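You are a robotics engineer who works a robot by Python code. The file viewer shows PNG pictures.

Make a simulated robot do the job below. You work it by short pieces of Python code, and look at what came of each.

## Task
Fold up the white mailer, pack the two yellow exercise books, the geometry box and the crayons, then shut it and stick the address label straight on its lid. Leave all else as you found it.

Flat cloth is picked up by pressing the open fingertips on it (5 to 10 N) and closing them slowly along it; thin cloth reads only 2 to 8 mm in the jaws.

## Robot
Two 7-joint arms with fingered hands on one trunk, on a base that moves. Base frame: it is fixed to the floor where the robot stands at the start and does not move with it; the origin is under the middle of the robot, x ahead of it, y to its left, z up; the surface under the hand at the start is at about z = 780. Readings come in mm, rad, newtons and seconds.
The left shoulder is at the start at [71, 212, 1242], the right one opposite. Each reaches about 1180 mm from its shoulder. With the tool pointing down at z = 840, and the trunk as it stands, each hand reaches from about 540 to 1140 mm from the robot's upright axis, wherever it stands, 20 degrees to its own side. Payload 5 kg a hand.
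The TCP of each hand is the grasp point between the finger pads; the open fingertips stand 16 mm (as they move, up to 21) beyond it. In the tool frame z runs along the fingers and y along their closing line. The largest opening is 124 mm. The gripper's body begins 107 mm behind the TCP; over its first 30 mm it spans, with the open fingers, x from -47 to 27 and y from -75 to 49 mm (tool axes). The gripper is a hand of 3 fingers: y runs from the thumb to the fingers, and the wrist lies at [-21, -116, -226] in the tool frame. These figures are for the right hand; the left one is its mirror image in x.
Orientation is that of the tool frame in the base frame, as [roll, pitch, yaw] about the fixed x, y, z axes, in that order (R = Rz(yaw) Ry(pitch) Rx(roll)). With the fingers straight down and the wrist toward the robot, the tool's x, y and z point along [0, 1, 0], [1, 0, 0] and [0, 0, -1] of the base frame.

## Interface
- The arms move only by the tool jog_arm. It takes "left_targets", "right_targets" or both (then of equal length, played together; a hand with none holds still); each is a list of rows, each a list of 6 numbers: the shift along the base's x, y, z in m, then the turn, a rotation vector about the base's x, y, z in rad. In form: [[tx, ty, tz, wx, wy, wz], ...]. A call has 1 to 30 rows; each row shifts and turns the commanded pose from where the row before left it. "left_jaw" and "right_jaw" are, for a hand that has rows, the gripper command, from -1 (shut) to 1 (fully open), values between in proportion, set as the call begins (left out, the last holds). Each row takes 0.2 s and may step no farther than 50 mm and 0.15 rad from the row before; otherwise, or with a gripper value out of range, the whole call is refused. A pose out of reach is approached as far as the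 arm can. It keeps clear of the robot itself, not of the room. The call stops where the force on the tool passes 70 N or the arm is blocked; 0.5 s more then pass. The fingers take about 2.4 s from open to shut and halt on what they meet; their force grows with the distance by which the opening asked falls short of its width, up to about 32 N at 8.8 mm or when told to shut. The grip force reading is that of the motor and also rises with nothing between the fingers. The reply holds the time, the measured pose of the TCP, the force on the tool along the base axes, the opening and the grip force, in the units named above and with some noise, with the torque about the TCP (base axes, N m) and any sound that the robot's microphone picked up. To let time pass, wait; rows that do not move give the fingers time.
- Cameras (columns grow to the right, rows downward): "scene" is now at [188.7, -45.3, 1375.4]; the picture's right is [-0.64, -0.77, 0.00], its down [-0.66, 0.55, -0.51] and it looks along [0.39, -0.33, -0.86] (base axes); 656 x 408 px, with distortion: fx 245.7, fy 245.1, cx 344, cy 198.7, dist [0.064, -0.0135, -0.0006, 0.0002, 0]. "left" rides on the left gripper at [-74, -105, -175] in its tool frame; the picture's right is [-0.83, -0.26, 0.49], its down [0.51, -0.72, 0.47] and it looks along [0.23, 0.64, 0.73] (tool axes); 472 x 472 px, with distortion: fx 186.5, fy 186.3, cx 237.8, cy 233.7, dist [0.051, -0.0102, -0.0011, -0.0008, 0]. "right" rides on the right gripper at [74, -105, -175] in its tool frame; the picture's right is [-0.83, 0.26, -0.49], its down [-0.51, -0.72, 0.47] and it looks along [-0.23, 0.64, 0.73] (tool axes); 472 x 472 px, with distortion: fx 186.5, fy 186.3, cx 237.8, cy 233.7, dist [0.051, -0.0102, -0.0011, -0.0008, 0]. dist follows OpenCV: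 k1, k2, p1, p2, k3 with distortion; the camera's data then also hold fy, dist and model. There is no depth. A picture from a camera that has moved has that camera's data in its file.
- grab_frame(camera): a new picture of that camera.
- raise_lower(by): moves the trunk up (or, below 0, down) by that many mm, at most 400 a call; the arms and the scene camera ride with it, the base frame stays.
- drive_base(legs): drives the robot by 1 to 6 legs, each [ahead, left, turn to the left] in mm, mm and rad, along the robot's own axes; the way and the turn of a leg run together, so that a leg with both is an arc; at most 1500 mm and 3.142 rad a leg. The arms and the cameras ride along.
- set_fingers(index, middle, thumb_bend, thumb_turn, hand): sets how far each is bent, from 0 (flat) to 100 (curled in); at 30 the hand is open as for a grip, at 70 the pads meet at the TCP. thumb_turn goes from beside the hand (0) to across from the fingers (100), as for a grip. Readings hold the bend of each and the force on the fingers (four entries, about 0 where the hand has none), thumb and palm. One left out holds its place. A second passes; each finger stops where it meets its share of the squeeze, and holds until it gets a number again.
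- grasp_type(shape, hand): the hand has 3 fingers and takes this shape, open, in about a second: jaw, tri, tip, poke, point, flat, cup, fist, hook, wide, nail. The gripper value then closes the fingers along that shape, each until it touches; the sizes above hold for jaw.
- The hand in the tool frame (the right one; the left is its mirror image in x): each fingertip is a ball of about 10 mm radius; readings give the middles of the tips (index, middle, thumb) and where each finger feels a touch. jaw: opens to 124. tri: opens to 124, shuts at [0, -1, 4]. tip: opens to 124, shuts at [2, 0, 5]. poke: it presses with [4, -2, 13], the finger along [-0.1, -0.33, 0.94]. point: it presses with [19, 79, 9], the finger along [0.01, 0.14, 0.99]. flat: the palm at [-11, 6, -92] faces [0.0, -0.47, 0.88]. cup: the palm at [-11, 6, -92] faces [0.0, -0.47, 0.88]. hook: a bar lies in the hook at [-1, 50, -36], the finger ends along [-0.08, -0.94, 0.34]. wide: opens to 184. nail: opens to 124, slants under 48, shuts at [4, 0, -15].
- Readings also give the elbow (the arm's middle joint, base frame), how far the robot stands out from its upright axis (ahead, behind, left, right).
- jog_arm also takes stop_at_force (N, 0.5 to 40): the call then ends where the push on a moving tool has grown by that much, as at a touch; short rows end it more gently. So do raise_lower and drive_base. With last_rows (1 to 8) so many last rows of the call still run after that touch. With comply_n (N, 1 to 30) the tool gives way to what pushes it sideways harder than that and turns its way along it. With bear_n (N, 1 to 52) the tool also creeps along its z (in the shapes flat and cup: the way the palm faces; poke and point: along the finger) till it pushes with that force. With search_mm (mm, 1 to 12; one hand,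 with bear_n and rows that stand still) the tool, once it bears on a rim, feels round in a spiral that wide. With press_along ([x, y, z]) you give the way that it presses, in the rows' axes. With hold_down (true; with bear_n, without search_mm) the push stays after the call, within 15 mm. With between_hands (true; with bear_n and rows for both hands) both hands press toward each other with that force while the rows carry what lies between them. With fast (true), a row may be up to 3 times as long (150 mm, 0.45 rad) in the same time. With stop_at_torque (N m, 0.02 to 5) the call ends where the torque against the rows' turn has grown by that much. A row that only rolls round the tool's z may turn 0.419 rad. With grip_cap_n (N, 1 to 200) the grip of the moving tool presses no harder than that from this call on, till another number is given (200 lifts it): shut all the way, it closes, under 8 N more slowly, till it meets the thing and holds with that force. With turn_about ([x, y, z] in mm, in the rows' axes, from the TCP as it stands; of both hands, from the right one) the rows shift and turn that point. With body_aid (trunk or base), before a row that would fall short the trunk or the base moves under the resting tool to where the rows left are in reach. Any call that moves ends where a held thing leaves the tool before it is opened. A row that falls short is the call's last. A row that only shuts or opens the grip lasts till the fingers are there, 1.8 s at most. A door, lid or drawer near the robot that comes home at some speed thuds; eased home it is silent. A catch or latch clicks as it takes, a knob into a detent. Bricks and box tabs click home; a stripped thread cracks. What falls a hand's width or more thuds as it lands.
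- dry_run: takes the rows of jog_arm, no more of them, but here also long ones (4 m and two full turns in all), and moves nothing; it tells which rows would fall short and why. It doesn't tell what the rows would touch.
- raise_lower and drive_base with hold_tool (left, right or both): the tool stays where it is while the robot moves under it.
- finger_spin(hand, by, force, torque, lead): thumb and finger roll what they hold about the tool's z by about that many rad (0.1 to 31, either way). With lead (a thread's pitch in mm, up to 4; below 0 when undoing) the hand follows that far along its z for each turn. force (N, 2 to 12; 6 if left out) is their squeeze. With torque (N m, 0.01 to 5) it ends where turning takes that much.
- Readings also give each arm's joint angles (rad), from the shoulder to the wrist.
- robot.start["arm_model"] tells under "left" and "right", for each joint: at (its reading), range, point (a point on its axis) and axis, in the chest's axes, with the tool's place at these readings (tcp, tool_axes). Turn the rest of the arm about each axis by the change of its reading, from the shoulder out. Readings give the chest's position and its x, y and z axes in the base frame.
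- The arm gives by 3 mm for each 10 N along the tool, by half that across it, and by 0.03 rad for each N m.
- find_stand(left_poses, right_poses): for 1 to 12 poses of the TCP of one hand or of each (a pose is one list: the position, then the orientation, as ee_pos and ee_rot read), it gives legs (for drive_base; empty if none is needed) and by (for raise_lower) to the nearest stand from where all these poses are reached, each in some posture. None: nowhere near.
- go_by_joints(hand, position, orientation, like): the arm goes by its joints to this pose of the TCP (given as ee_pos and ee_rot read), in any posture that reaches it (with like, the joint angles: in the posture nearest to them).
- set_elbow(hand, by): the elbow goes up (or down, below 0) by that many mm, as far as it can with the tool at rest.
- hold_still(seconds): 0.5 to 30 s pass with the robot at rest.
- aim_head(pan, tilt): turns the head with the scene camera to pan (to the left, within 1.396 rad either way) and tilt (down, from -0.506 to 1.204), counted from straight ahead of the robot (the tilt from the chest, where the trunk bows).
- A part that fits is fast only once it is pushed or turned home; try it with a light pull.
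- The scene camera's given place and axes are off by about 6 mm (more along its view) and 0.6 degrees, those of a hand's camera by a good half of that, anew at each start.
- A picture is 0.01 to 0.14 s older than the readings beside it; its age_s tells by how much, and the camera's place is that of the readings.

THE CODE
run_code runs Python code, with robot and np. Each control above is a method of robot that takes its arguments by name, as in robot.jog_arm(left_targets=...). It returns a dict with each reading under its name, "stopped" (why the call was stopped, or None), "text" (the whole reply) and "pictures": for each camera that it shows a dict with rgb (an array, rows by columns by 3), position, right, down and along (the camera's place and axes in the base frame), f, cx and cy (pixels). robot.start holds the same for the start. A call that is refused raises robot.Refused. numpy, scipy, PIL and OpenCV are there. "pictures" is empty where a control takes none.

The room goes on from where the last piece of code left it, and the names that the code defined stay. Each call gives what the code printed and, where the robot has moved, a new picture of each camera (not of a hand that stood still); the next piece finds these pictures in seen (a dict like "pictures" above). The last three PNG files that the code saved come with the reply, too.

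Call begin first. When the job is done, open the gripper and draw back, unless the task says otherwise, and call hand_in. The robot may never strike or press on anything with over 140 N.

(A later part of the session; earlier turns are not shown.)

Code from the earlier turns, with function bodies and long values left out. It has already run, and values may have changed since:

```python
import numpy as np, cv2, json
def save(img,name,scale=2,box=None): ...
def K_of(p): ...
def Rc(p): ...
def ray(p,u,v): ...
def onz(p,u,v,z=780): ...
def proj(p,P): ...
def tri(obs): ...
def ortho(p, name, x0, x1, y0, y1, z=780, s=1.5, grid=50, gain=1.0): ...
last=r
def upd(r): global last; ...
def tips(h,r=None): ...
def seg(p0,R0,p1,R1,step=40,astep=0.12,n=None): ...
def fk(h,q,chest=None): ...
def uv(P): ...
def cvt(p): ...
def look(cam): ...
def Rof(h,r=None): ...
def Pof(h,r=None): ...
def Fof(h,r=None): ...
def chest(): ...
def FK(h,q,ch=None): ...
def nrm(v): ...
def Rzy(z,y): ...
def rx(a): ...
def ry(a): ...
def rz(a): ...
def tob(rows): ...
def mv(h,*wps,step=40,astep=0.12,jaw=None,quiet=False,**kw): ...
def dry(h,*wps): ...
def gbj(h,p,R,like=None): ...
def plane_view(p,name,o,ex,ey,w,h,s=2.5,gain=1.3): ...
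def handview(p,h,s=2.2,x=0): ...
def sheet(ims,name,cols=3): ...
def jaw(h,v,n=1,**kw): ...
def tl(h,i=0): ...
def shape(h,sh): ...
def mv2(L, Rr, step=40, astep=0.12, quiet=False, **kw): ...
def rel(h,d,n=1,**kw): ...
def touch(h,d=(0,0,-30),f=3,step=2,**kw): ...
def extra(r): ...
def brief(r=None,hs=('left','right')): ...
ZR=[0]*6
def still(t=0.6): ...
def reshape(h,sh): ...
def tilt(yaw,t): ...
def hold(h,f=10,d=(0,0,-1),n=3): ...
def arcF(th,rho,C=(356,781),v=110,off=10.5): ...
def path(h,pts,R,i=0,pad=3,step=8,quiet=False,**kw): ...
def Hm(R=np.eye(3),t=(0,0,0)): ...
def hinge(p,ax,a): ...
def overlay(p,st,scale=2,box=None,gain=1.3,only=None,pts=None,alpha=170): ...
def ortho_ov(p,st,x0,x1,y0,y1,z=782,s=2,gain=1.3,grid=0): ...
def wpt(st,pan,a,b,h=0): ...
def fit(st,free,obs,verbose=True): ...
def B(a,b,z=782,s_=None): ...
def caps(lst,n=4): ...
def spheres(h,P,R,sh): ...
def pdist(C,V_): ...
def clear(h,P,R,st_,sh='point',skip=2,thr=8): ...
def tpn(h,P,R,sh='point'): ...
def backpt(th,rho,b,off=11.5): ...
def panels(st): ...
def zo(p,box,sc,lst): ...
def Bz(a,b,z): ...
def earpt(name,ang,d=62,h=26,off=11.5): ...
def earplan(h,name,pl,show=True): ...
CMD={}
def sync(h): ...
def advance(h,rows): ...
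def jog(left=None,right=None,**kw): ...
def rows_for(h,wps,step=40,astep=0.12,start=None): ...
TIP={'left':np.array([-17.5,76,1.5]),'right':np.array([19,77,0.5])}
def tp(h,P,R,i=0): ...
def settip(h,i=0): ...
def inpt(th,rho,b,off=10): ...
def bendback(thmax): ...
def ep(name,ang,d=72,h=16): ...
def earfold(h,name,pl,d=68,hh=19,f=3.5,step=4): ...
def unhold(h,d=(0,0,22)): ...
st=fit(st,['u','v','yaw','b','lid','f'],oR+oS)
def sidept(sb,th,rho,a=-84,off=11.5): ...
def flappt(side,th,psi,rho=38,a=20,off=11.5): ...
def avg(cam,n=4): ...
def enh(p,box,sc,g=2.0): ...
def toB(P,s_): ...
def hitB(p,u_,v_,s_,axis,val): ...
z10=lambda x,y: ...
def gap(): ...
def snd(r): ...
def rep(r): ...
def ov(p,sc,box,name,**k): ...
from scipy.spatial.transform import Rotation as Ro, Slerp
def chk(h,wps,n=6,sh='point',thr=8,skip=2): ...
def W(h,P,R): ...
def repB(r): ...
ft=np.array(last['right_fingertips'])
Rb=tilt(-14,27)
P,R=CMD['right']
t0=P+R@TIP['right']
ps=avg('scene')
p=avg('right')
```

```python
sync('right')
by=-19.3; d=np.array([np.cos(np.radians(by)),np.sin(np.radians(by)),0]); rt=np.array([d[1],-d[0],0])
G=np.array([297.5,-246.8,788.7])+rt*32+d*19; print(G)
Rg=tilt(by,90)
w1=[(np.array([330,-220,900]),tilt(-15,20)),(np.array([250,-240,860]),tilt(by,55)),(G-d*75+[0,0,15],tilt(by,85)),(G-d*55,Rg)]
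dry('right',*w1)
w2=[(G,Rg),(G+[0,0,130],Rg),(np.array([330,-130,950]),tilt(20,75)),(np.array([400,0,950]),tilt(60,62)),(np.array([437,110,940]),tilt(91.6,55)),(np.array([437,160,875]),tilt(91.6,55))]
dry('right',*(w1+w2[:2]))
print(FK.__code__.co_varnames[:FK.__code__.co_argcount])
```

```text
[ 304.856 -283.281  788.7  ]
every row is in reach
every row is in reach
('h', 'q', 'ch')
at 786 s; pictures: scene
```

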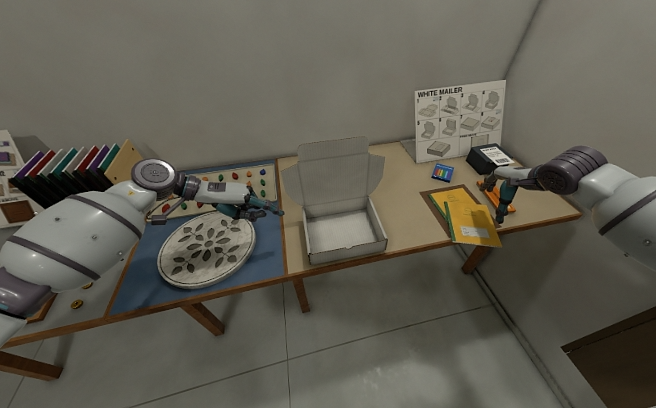

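```python
r=mv('right',w1[0],step=30,jaw=-0.2,stop_at_force=8)
r=mv('right',*w1[1:],step=25,stop_at_force=6); still(0.5); brief(hs=('right',)); print(last['right_fingertips'])
p=avg('right'); save(p['rgb'],'r.png',2)
```

```text
R P [ 331.3 -221.7  898.2] z [ 0.33 -0.08 -0.94] y [ 0.91 -0.25  0.34] F [-0.1 -0.3  1.3] w 48.9 ff [0.0, 0.1, 0.0, 0.1] elb [-280. -303. 1037.] q [-0.1  0.9  0.2  2.1  0.3 -0.9  0.8] 
    tips [[366.6, -222.3, 905.2], [359.2, -246.3, 905.3], [300.3, -213.6, 883.5]] 
R P [ 253.3 -266.5  788.5] z [ 0.95 -0.32 -0.  ] y [ 0. -0.  1.] F [-0.4  0.  -0.6] w 48.9 ff [0.0, 0.0, 0.0, 0.1] elb [-327.  -49.  876.] q [-0.   0.2  0.3  1.4  0.3  1.   0.1] 
    tips [[261.1, -260.1, 823.1], [252.4, -283.6, 822.3], [255.8, -267.7, 753.4]] 
R P [ 253.1 -266.5  788.6] z [ 0.95 -0.32 -0.01] y [ 0.01 -0.    1.  ] F [-0.2  0.3 -0.1] w 48.9 ff [0.0, 0.0, 0.1, 0.0] elb [-327.  -49.  876.] q [-0.   0.2  0.3  1.4  0.3  1.   0.1] 
    tips [[261.0, -260.0, 823.2], [252.3, -283.6, 822.4], [255.6, -267.7, 753.5]] 
[[8.6, 34.6, 5.2], [-16.5, 33.8, 4.6], [-0.3, -35.1, 2.9]]
at 800 s; pictures: scene, right, r.png
```

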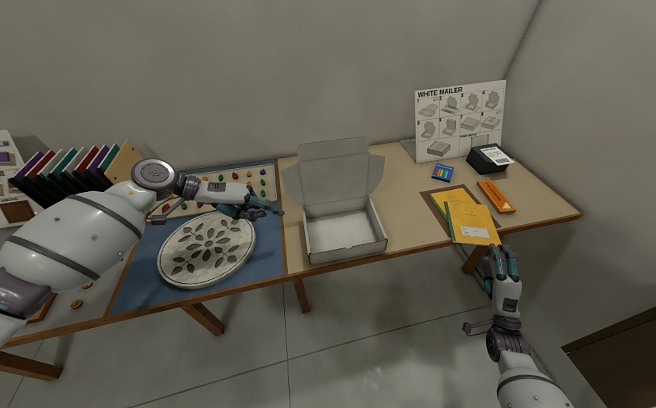

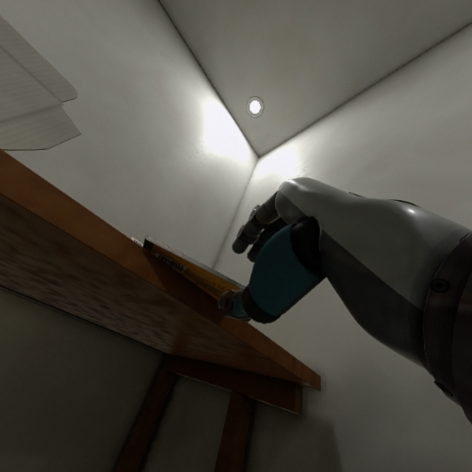

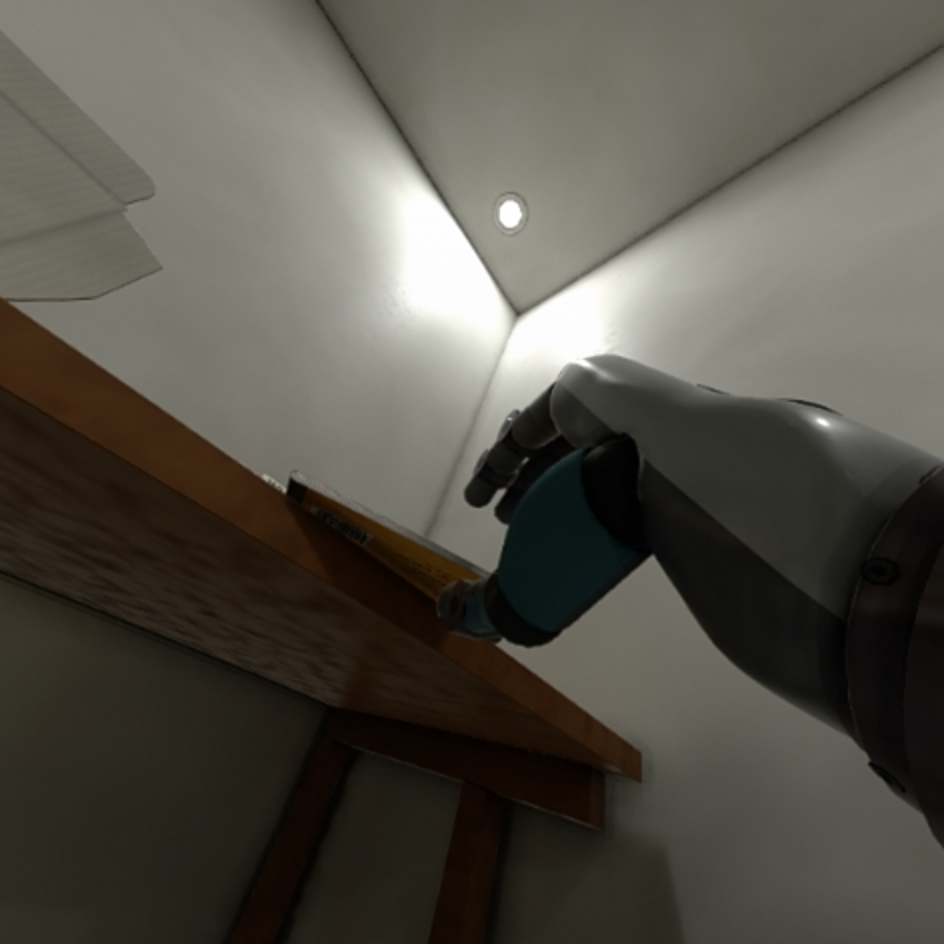

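```python
r=mv('right',(G,Rg),step=5,stop_at_force=3); 
if not r['stopped']:
    r=jaw('right',-0.72,n=2); still(0.4); brief(hs=('right',))
    r=jaw('right',-1,n=3); still(0.6); brief(hs=('right',)); print(last['right_fingertips'],last['right_touch'],last['right_grasp_force'])
```

```text
R P [ 304.8 -284.   787.8] z [ 0.95 -0.32 -0.01] y [ 0.01 -0.    1.  ] F [-0.2 -0.8 -0.1] w 48.9 ff [0.1, 0.0, 0.0, 0.0] elb [-274.  -65.  869.] q [0.1 0.3 0.3 1.3 0.3 1.  0.1] 
    tips [[312.7, -277.5, 822.4], [304.0, -301.1, 821.6], [307.3, -285.2, 752.7]] 
Traceback (most recent call last):
  File "code135", line 4, in <module>
    r=jaw('right',-0.72,n=2); still(0.4); brief(hs=('right',))
                              ~~~~~^^^^^
  File "code23", line 2, in still
    def still(t=0.6): return upd(robot.hold_still(seconds=t))
                                 ~~~~~~~~~~~~~~~~^^^^^^^^^^^
Refused: 0.4 is not a number from 0.5 to 30
at 804 s; pictures: scene, right
```

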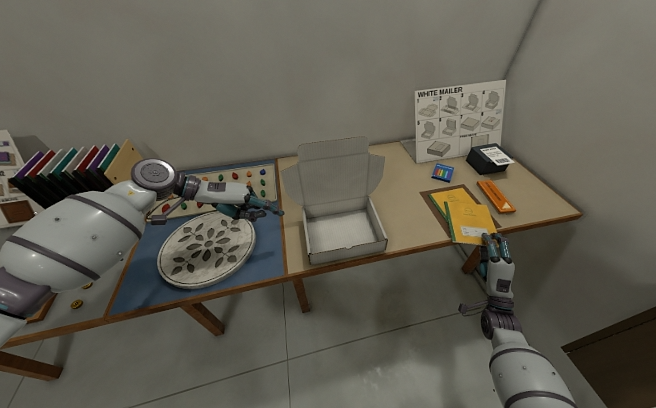

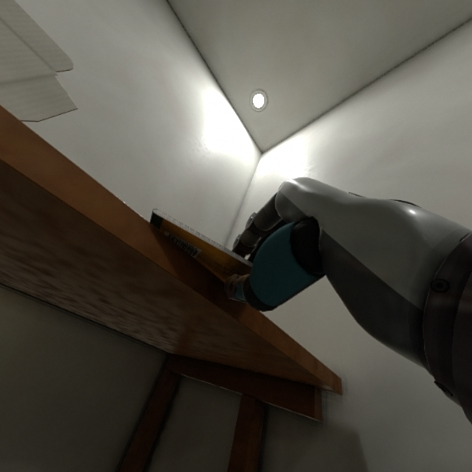

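```python
still(0.5); brief(hs=('right',))
r=rel('right',(0,0,1.2),1)
r=jaw('right',-1,n=3); still(0.6); brief(hs=('right',)); print(last['right_fingertips'],last['right_touch'],last['right_grasp_force'])
r=rel('right',(0,0,24),4); still(0.6); brief(hs=('right',)); print(last['right_fingertips'],last['right_touch'],last['right_ft_torque'])
p=avg('right'); save(p['rgb'],'r.png',2)
ps=avg('scene'); save(ps['rgb'],'s.png',5,box=(400,150,540,290))
```

```text
R P [ 304.7 -283.7  788. ] z [ 0.95 -0.32 -0.01] y [ 0.01 -0.    1.  ] F [ 0.1 -0.4  0. ] w 16.6 ff [0.0, 0.1, 0.1, 0.0] elb [-278.  -62.  869.] q [0.1 0.3 0.3 1.3 0.3 1.  0.1] 
    tips [[312.4, -278.2, 805.8], [304.0, -300.5, 806.0], [308.8, -285.5, 769.0]] 
R P [ 305.1 -284.2  788.6] z [ 0.95 -0.32 -0.  ] y [ 0. -0.  1.] F [-0.5 -0.1  0.5] w 0.0 ff [20.0, 9.1, 28.8, 0.0] elb [-278.  -62.  869.] q [0.1 0.3 0.3 1.3 0.3 1.  0.1] 
    tips [[313.2, -277.1, 796.9], [304.1, -299.3, 798.0], [308.1, -285.4, 778.0]] touch [[313.5, -277.9, 789.8], [303.5, -299.8, 790.6], [307.7, -284.9, 784.2]]
[[9.3, 8.3, 5.4], [-14.6, 9.4, 3.9], [-0.2, -10.6, 3.3]] [[8.7, 1.2, 5.9], [-15.3, 2.0, 3.5], [0.1, -4.4, 2.7]] 32.1
R P [ 306.2 -285.9  813.3] z [ 0.95 -0.32 -0.01] y [ 0.01 -0.    1.  ] F [-0.1  0.2 -1.2] w 0.0 ff [18.6, 10.5, 29.9, 0.0] elb [-289.  -62.  868.] q [0.1 0.3 0.3 1.4 0.3 1.  0.1] 
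    tips [[314.4, -278.8, 821.6], [306.1, -302.1, 823.8], [309.2, -287.1, 802.7]] touch [[313.2, -278.5, 814.9], [304.9, -301.6, 815.5], [310.2, -286.8, 809.6]]
[[9.3, 8.3, 5.4], [-15.4, 10.5, 5.1], [-0.2, -10.6, 3.3]] [[9.2, 1.6, 4.2], [-15.3, 2.2, 3.8], [0.4, -3.7, 4.1]] [-0.01, 0.06, 0.01]
at 809 s; pictures: scene, right, r.png, s.png
```

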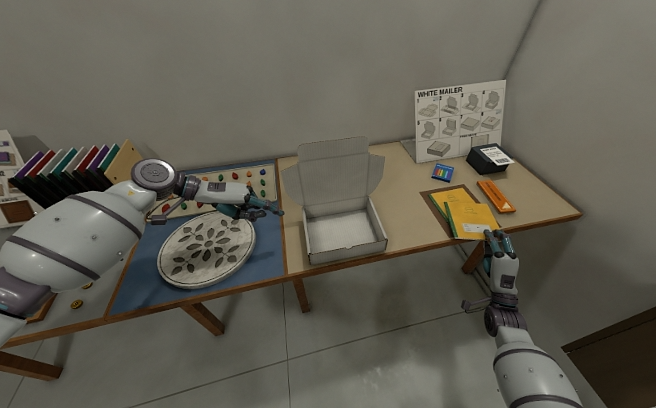

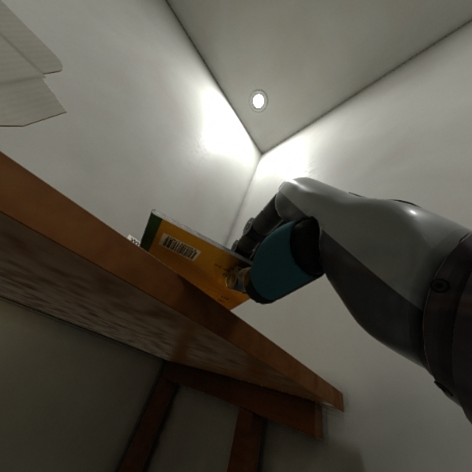

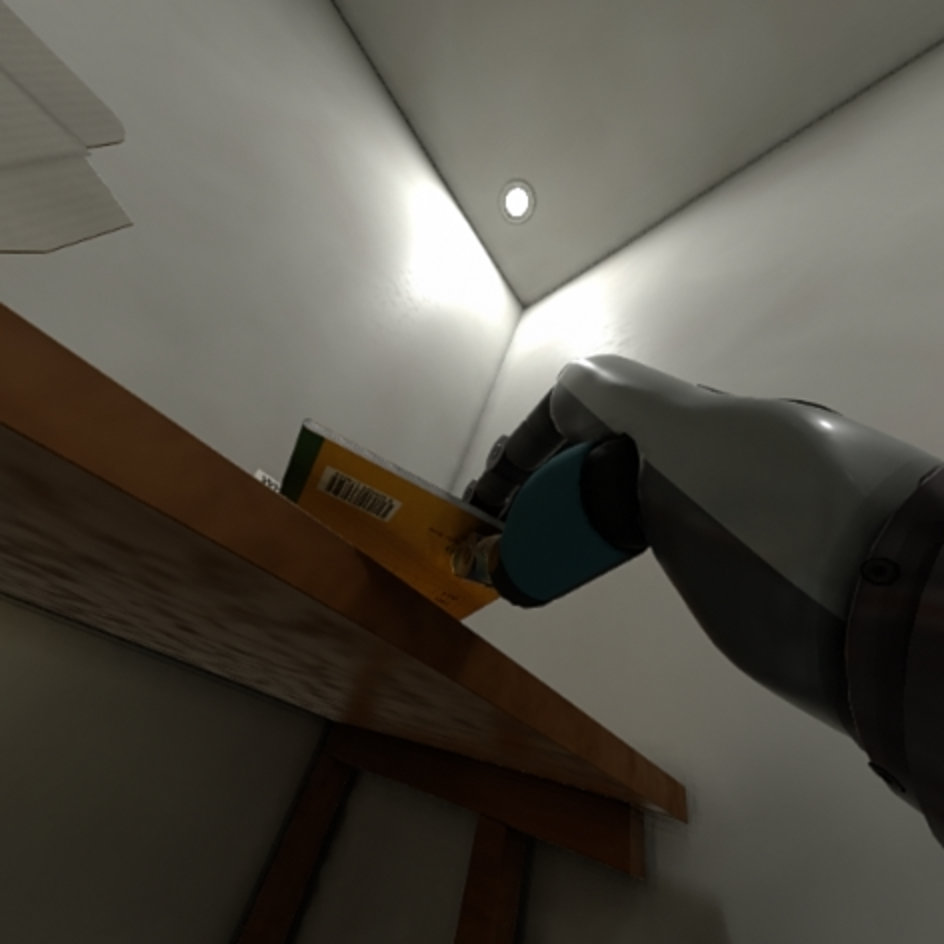

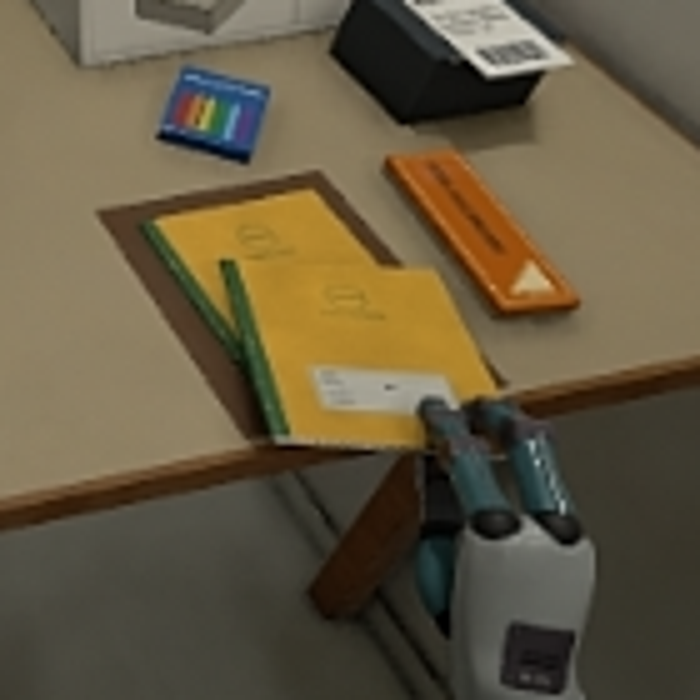

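```python
r=mv('right',(np.array([300,-270,950]),Rg),step=15,stop_at_force=6); still(0.5)
print(last['right_fingertips'],last['right_touch'],last['right_ft_torque'])
ps=avg('scene'); save(ps['rgb'],'s.png',5,box=(420,150,580,310))
p=avg('right'); save(p['rgb'],'r.png',3,box=(100,150,340,390))
w2=[(np.array([310,-200,985]),tilt(5,75)),(np.array([380,-70,990]),tilt(55,65)),(np.array([470,20,990]),tilt(91.6,60)),(np.array([470,150,980]),tilt(91.6,57)),(np.array([470,155,880]),tilt(91.6,57))]
dry('right',*w2)
```

```text
R P [ 299.3 -271.9  948.5] z [ 0.95 -0.32 -0.  ] y [ 0. -0.  1.] F [ 0.6  0.1 -1.8] w 0.0 ff [20.1, 10.5, 31.7, 0.0] elb [-331.  -59.  877.] q [-0.   0.3  0.4  1.8  0.4  0.7  0. ] 
    tips [[307.4, -265.7, 957.4], [299.3, -288.1, 959.0], [302.0, -273.3, 937.6]] touch [[305.1, -265.3, 950.8], [298.8, -287.0, 952.9], [303.5, -272.4, 945.9]]
[[8.4, 8.9, 5.7], [-15.4, 10.5, 5.1], [-0.5, -10.9, 3.0]] [[8.1, 2.4, 3.7], [-15.3, 2.0, 4.0], [0.2, -3.4, 3.4]] [-0.03, 0.07, -0.03]
every row is in reach
at 815 s; pictures: scene, right, s.png, r.png
```

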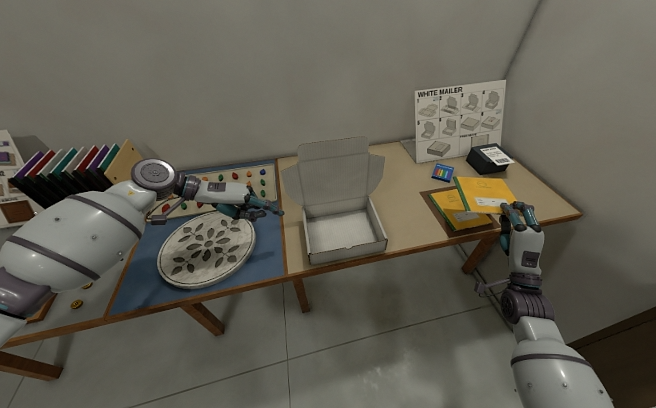

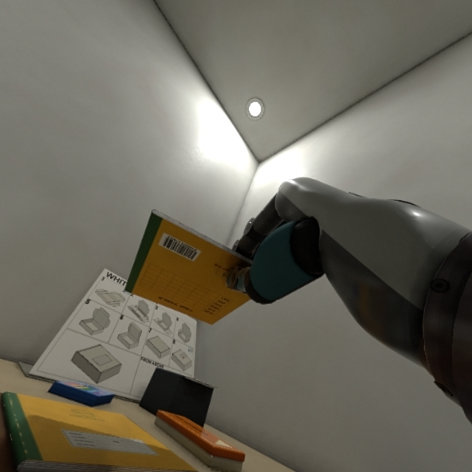

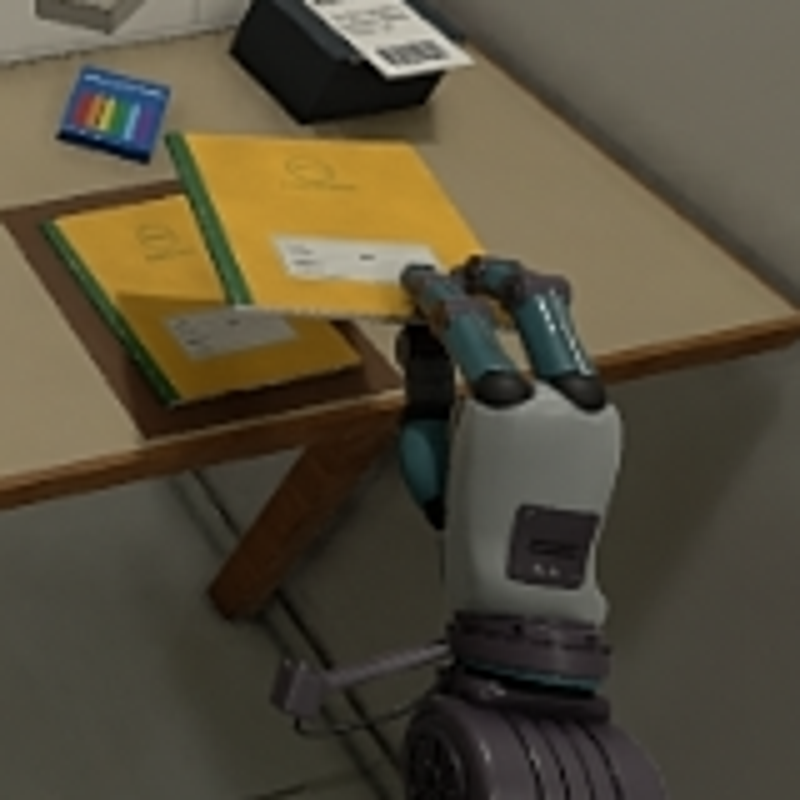

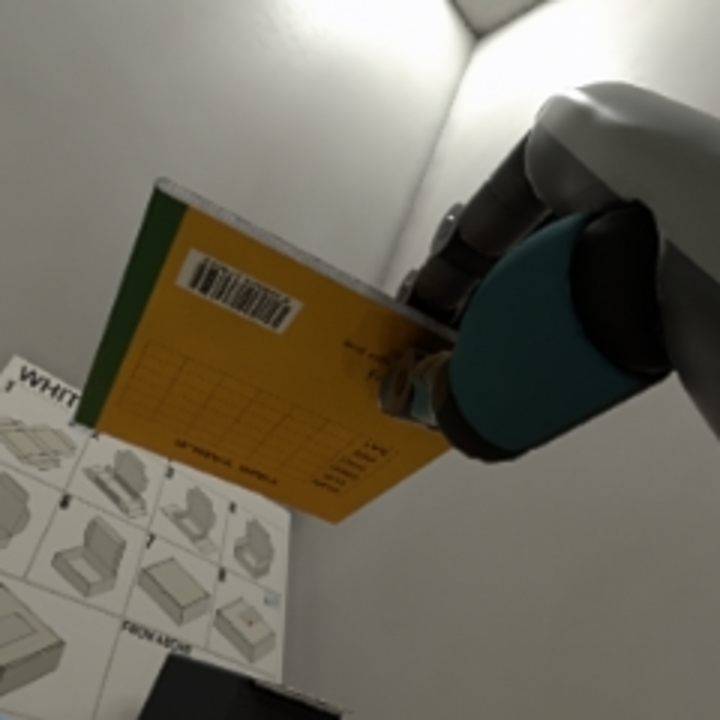

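```python
from scipy.optimize import least_squares
BL,BW,BT=180,148.5,5.5
def bookpts(x):
    # corners in tool frame: order NL,NR,FR,FL for bottom and top
    Rm=Ro.from_rotvec(x[3:6]).as_matrix()
    out={}
    for nm,(sx,sz) in dict(NL=(1,-1),NR=(-1,-1),FR=(-1,1),FL=(1,1)).items():
        for lv,sy in (('b',-1),('t',1)):
            out[nm+lv]=Rm@(np.array(x[:3])+np.array([sx*BW/2,sy*BT/2,sz*BL/2]))
    return out
def fitbook(obs,P,R,x0):
    def res(x):
        bp=bookpts(x); o=[]
        for pic,nm,uu,vv in obs:
            q=np.array(proj(pic,P+R@bp[nm])).ravel()[:2]
            o+= [q[0]-uu,q[1]-vv]
        o.append((x[1]+0.8)/0.5)
        return np.array(o)
    s=least_squares(res,x0); print(np.round(s.x[:3],1),np.round(np.degrees(s.x[3:]),1),np.round(s.fun,1)); return s.x
P,R=Pof('right'),Rof('right')
obs=[(p,'NLb',151.7,212.7),(p,'FLb',125.3,291),(p,'FRb',211.7,324.3),(ps,'FLt',453,176.6),(ps,'FRt',502.4,179),(ps,'NLt',465.6,210.6)]
xb=fitbook(obs,P,R,[32,-1,71,0,0,0])
print({k:np.round(v) for k,v in bookpts(xb).items() if k[-1]=='b'})
```

```text
[34.5 -0.4 68.7] [ 7.4 -0.9 -0.9] [-1.4  0.8 -0.4 -1.6 -0.5  1.3  1.6  0.2  0.6  1.1  2.4  1.   0.8]
{'NLb': array([109.,  -2., -20.]), 'NRb': array([-39.,   0., -22.]), 'FRb': array([-43., -23., 156.]), 'FLb': array([106., -25., 159.])}
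at 815 s; pictures: none, as the robot has not moved
```

```python
Rp=tilt(91.6+0.9,60)
def bookW(P,R,x=None):
    x=xb if x is None else x
    return {k:np.round(toB(P+R@v,st)) for k,v in bookpts(x).items() if k[-1]=='b'}
bp=bookpts(xb); fe=(bp['FLb']+bp['FRb'])/2
Pp=B(0,100,782)-Rp@fe; print(Pp,toB(Pp,st),bookW(Pp,Rp))
w2=[(np.array([305,-200,985]),tilt(5,75)),(np.array([370,-90,990]),tilt(55,65)),(np.array([455,0,990]),tilt(88,60)),(np.array([Pp[0],Pp[1],985]),Rp)]
for P_,R_ in w2: print(bookW(P_,R_))
r=mv('right',*w2[:2],step=20,astep=0.07,stop_at_force=5)
if not r['stopped']: r=mv('right',*w2[2:],step=20,astep=0.07,stop_at_force=5)
p=avg('right'); save(p['rgb'],'r.png',2)
ps=avg('scene'); save(ps['rgb'],'s.png',5,box=(270,120,450,300))
```

```text
[471.324 150.478 881.615] [ 33.674 -23.771  99.615] {'NLb': array([-75., -44., 108.]), 'NRb': array([ 73., -42., 111.]), 'FRb': array([ 74., 101.,   2.]), 'FLb': array([-74.,  99.,  -2.])}
{'NLb': array([-169., -262.,  206.]), 'NRb': array([-161., -410.,  209.]), 'FRb': array([   5., -403.,  140.]), 'FLb': array([  -2., -255.,  137.])}
{'NLb': array([-173., -212.,  214.]), 'NRb': array([ -55., -301.,  218.]), 'FRb': array([  39., -181.,  121.]), 'FLb': array([-80., -91., 118.])}
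{'NLb': array([ -97., -185.,  216.]), 'NRb': array([  51., -195.,  219.]), 'FRb': array([ 63., -53., 110.]), 'FLb': array([-85., -43., 107.])}
{'NLb': array([-75., -44., 211.]), 'NRb': array([ 73., -42., 214.]), 'FRb': array([ 74., 101., 105.]), 'FLb': array([-74.,  99., 102.])}
R P [371.6 -92.5 991.6] z [ 0.52  0.74 -0.43] y [0.24 0.35 0.9 ] F [-0.6 -0.2 -2.6] w 0.0 ff [19.6, 10.5, 30.7, 0.1] elb [-167. -365. 1137.] q [ 0.3  1.2 -0.4  1.6  0.1  0.9  1. ] 
    tips [[369.8, -80.3, 997.2], [387.6, -94.8, 997.9], [370.2, -93.1, 980.5]] touch [[367.3, -84.5, 992.1], [385.5, -97.4, 992.9], [371.6, -90.2, 987.4]]
R P [472.1 147.2 984.2] z [-0.04  0.87 -0.5 ] y [-0.02  0.5   0.87] F [-0.1 -0.6 -0.9] w 0.0 ff [19.6, 10.4, 30.8, 0.0] elb [  80. -216. 1061.] q [ 1.1  0.7 -0.9  1.2 -0.4  1.3  1.4] 
    tips [[463.3, 156.2, 989.1], [486.3, 155.5, 989.9], [471.4, 145.0, 973.2]] touch [[463.4, 151.1, 983.8], [485.9, 151.3, 985.3], [471.6, 148.2, 980.7]]
at 835 s; pictures: scene, right, r.png, s.png
```

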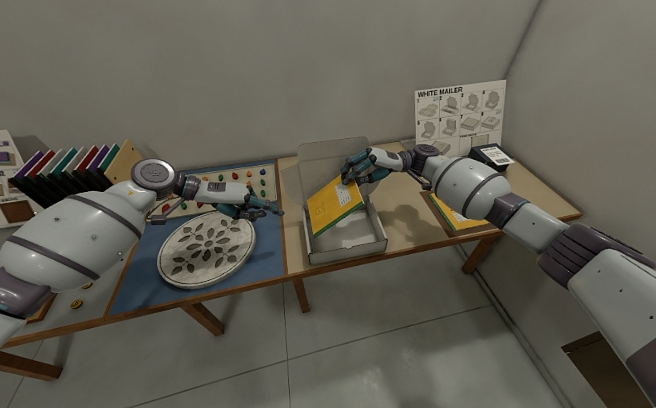

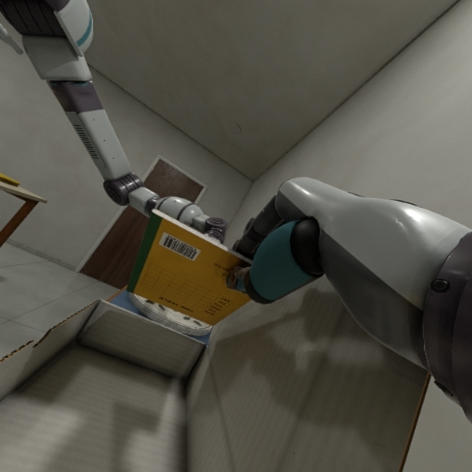

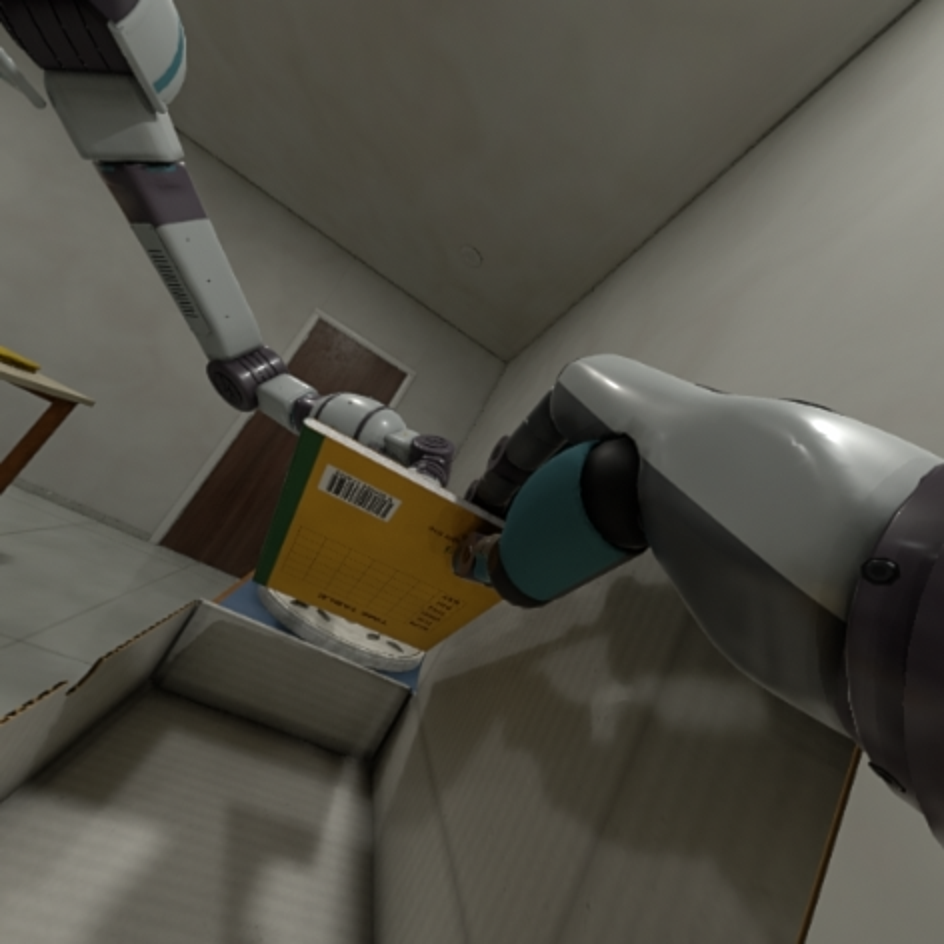

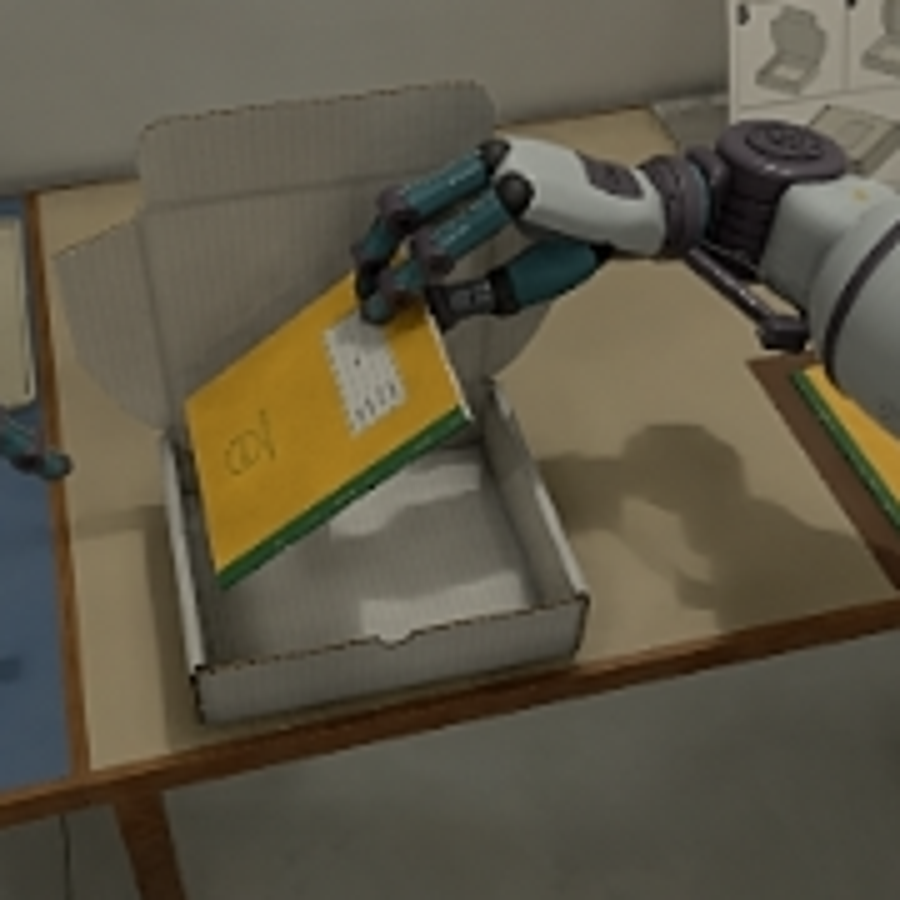

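```python
still(0.5); sync('right')
r=mv('right',(Pp+[0,0,35],Rp),step=10,stop_at_force=3,quiet=True); print(r['stopped'])
if not r['stopped']:
    r=mv('right',(Pp+[0,0,-2],Rp),step=3,stop_at_force=2.5)
print(bookW(Pof('right'),Rof('right')))
p=avg('right'); save(p['rgb'],'r.png',2)
ps=avg('scene'); save(ps['rgb'],'s.png',5,box=(270,120,450,300))
pl=avg('left'); save(pl['rgb'],'l.png',4,box=(150,110,350,310))
```

```text
None
R P [473.3 150.9 880.7] z [-0.04  0.86 -0.5 ] y [-0.03  0.5   0.87] F [-0.5  0.8  0.2] w 0.0 ff [20.8, 9.1, 30.3, 0.0] elb [  89. -170. 1025.] q [ 1.   0.6 -0.9  1.  -0.5  1.4  1.3] 
    tips [[464.4, 159.9, 885.5], [489.3, 160.0, 886.2], [474.0, 148.0, 869.6]] touch [[465.5, 155.1, 880.0], [489.4, 156.4, 881.1], [473.0, 151.7, 875.4]]
{'NLb': array([-73., -44., 106.]), 'NRb': array([ 75., -42., 110.]), 'FRb': array([ 76., 101.,   1.]), 'FLb': array([-72.,  99.,  -3.])}
at 842 s; pictures: scene, right, r.png, s.png, l.png
```

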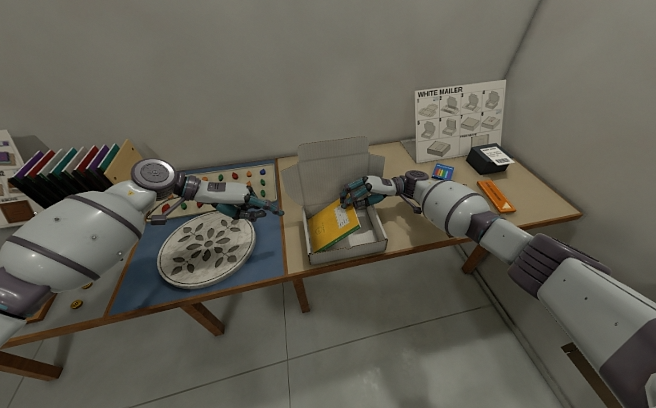

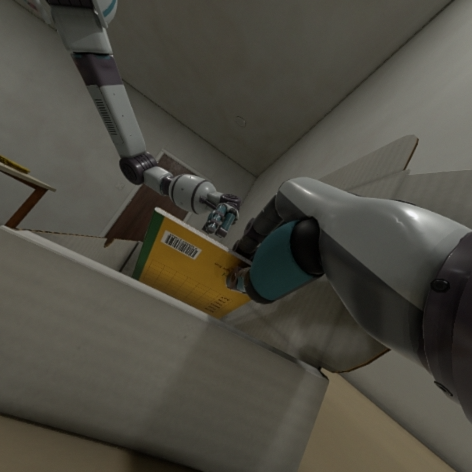

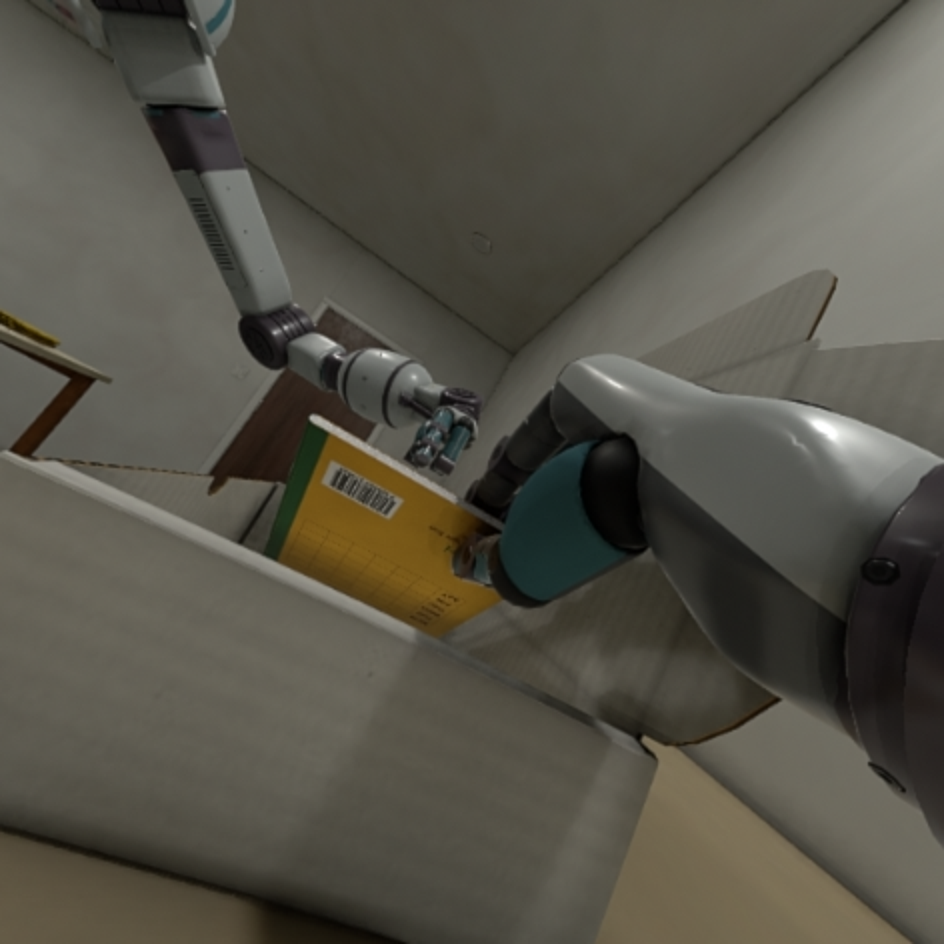

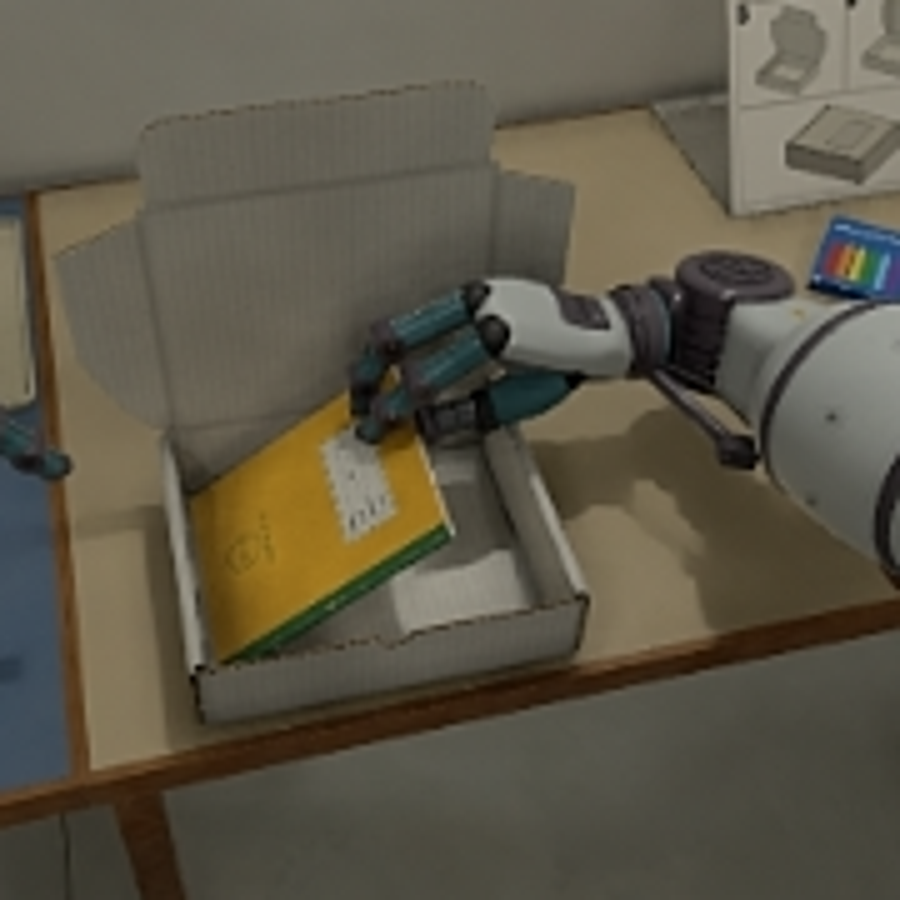

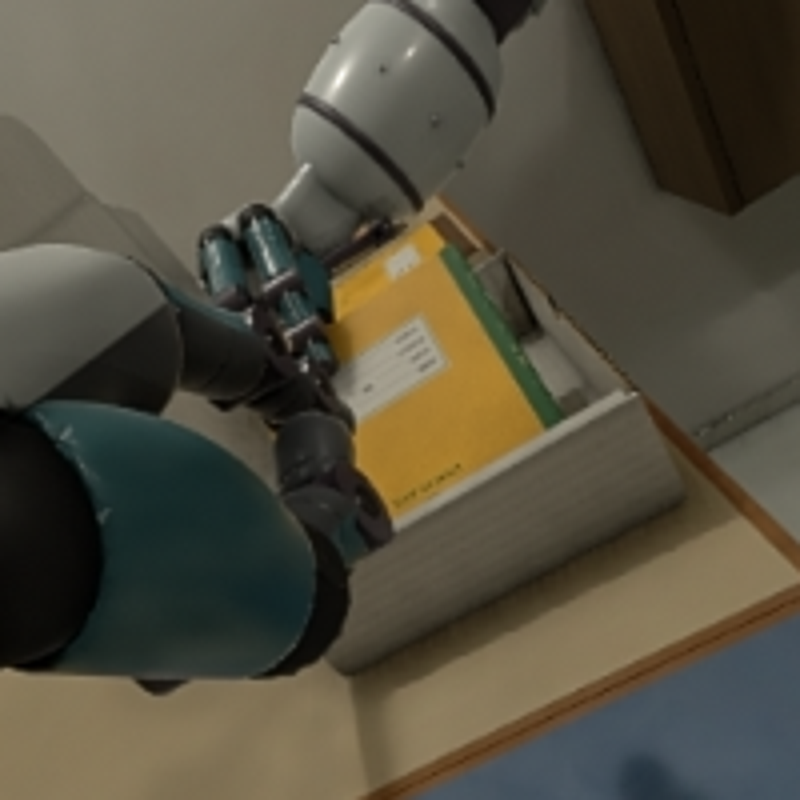

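```python
r=rel('right',(0,-7,-10),5,stop_at_force=4); brief(hs=('right',))
for j in (-0.85,-0.65,-0.4,-0.15):
    r=jaw('right',j,n=1)
still(0.5); brief(hs=('right',)); print(np.round(toB(np.array(tips('right')[2]),st)),snd(r))
p=avg('right'); save(p['rgb'],'r.png',2)
ps=avg('scene'); save(ps['rgb'],'s.png',5,box=(270,120,450,300))
```

```text
R P [473.6 144.7 870. ] z [-0.04  0.86 -0.5 ] y [-0.02  0.5   0.87] F [ 0.4 -0.  -0.5] w 0.0 ff [21.5, 6.7, 28.5, 0.0] elb [  93. -172. 1028.] q [ 1.   0.6 -0.9  1.  -0.5  1.4  1.3] 
    tips [[464.8, 153.7, 874.8], [489.7, 153.7, 875.5], [474.4, 141.7, 858.9]] touch [[465.6, 149.7, 870.0], [490.6, 149.1, 869.0], [473.6, 146.5, 864.6]]
R P [472.1 145.1 870.6] z [-0.04  0.86 -0.51] y [-0.03  0.51  0.86] F [0.4 0.9 2.7] w 53.0 ff [0.0, 0.0, 2.8, 0.0] elb [  88. -171. 1022.] q [ 1.   0.6 -0.9  1.  -0.5  1.4  1.3] 
    tips [[462.5, 166.6, 899.5], [486.5, 168.7, 898.4], [472.8, 128.7, 835.2]] touch [None, None, [473.7, 55.9, 846.8]]
[ 35. -46.  53.] []
at 848 s; pictures: scene, right, r.png, s.png
```

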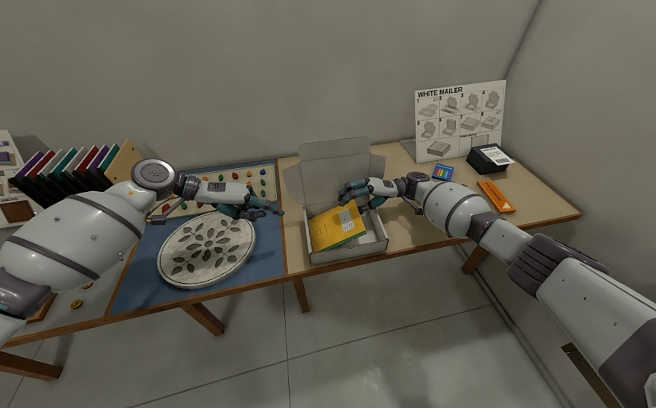

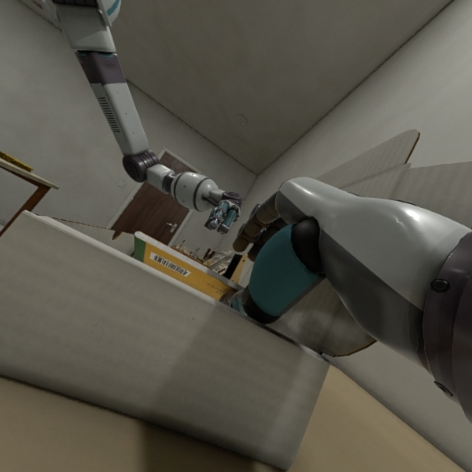

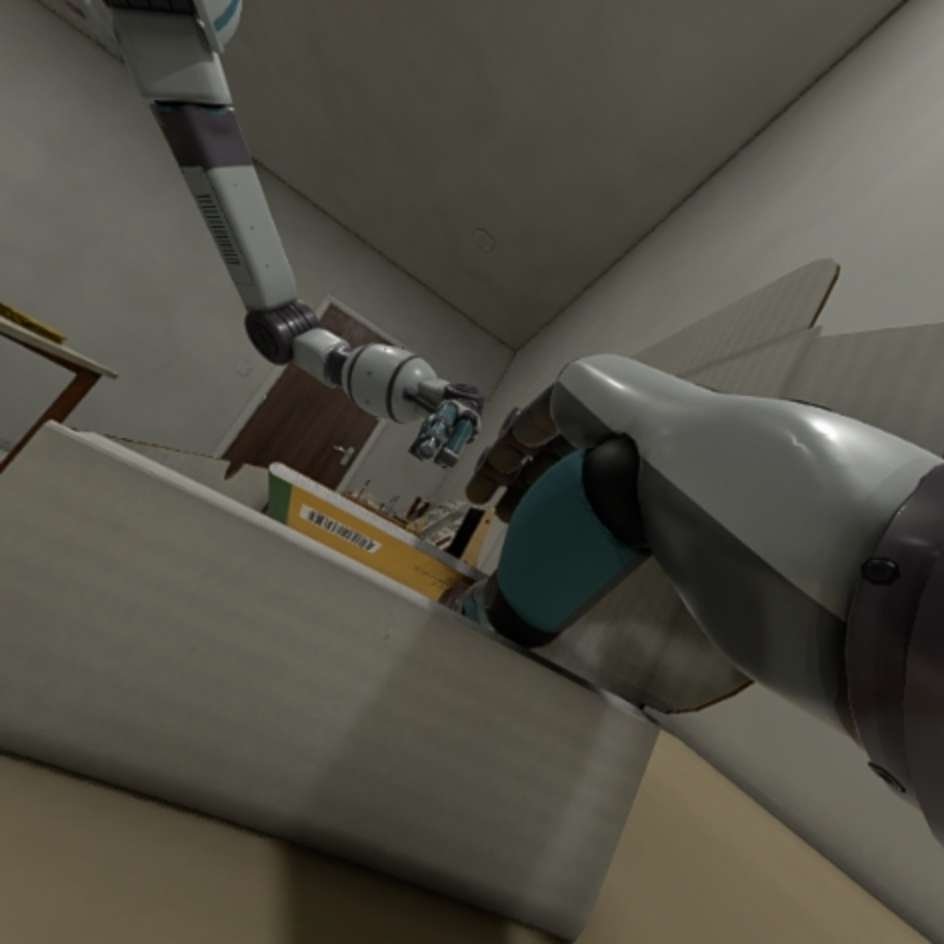

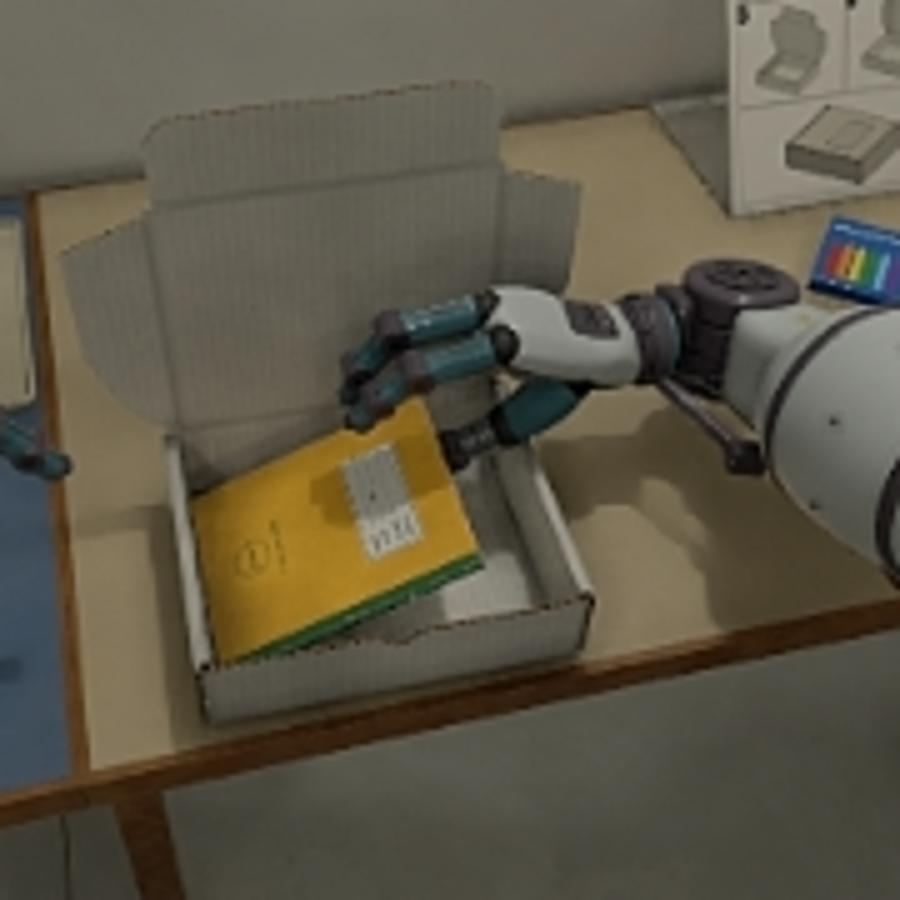

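```python
sync('right'); st.update(v=169.5)
TIP['right']=np.array(last['right_fingertips'][2]); print(TIP['right'])
th0=np.array(tips('right')[2]); print(toB(th0,st))
r=path('right',[th0+[0,1,2],th0+[0,0,-6],th0+[0,-3,-20]],[tilt(91,52),tilt(88,35),tilt(84,18)],step=4,stop_at_force=4)
print(toB(np.array(tips('right')[2]),st),snd(r))
ps=avg('scene'); save(ps['rgb'],'s.png',5,box=(270,120,450,300))
p=avg('right'); save(p['rgb'],'r.png',2)
```

```text
[  0.2 -38.9   3.8]
[ 34.641 -41.823  53.151]
R P [476.6 159.7 831.7] z [ 0.03  0.31 -0.95] y [0.1  0.94 0.32] F [ 0.4 -0.3 -0.2] w 52.3 ff [0.1, 0.0, 0.4, 0.0] elb [ 104. -234. 1111.] q [ 1.3  0.8 -1.2  1.4 -1.   0.9  1.8] 
    tips [[471.7, 196.0, 839.1], [495.6, 193.4, 837.4], [473.8, 125.4, 816.6]] touch [None, None, [470.3, 119.1, 844.4]]
[ 35.569 -45.086  34.588] []
at 852 s; pictures: scene, right, s.png, r.png
```

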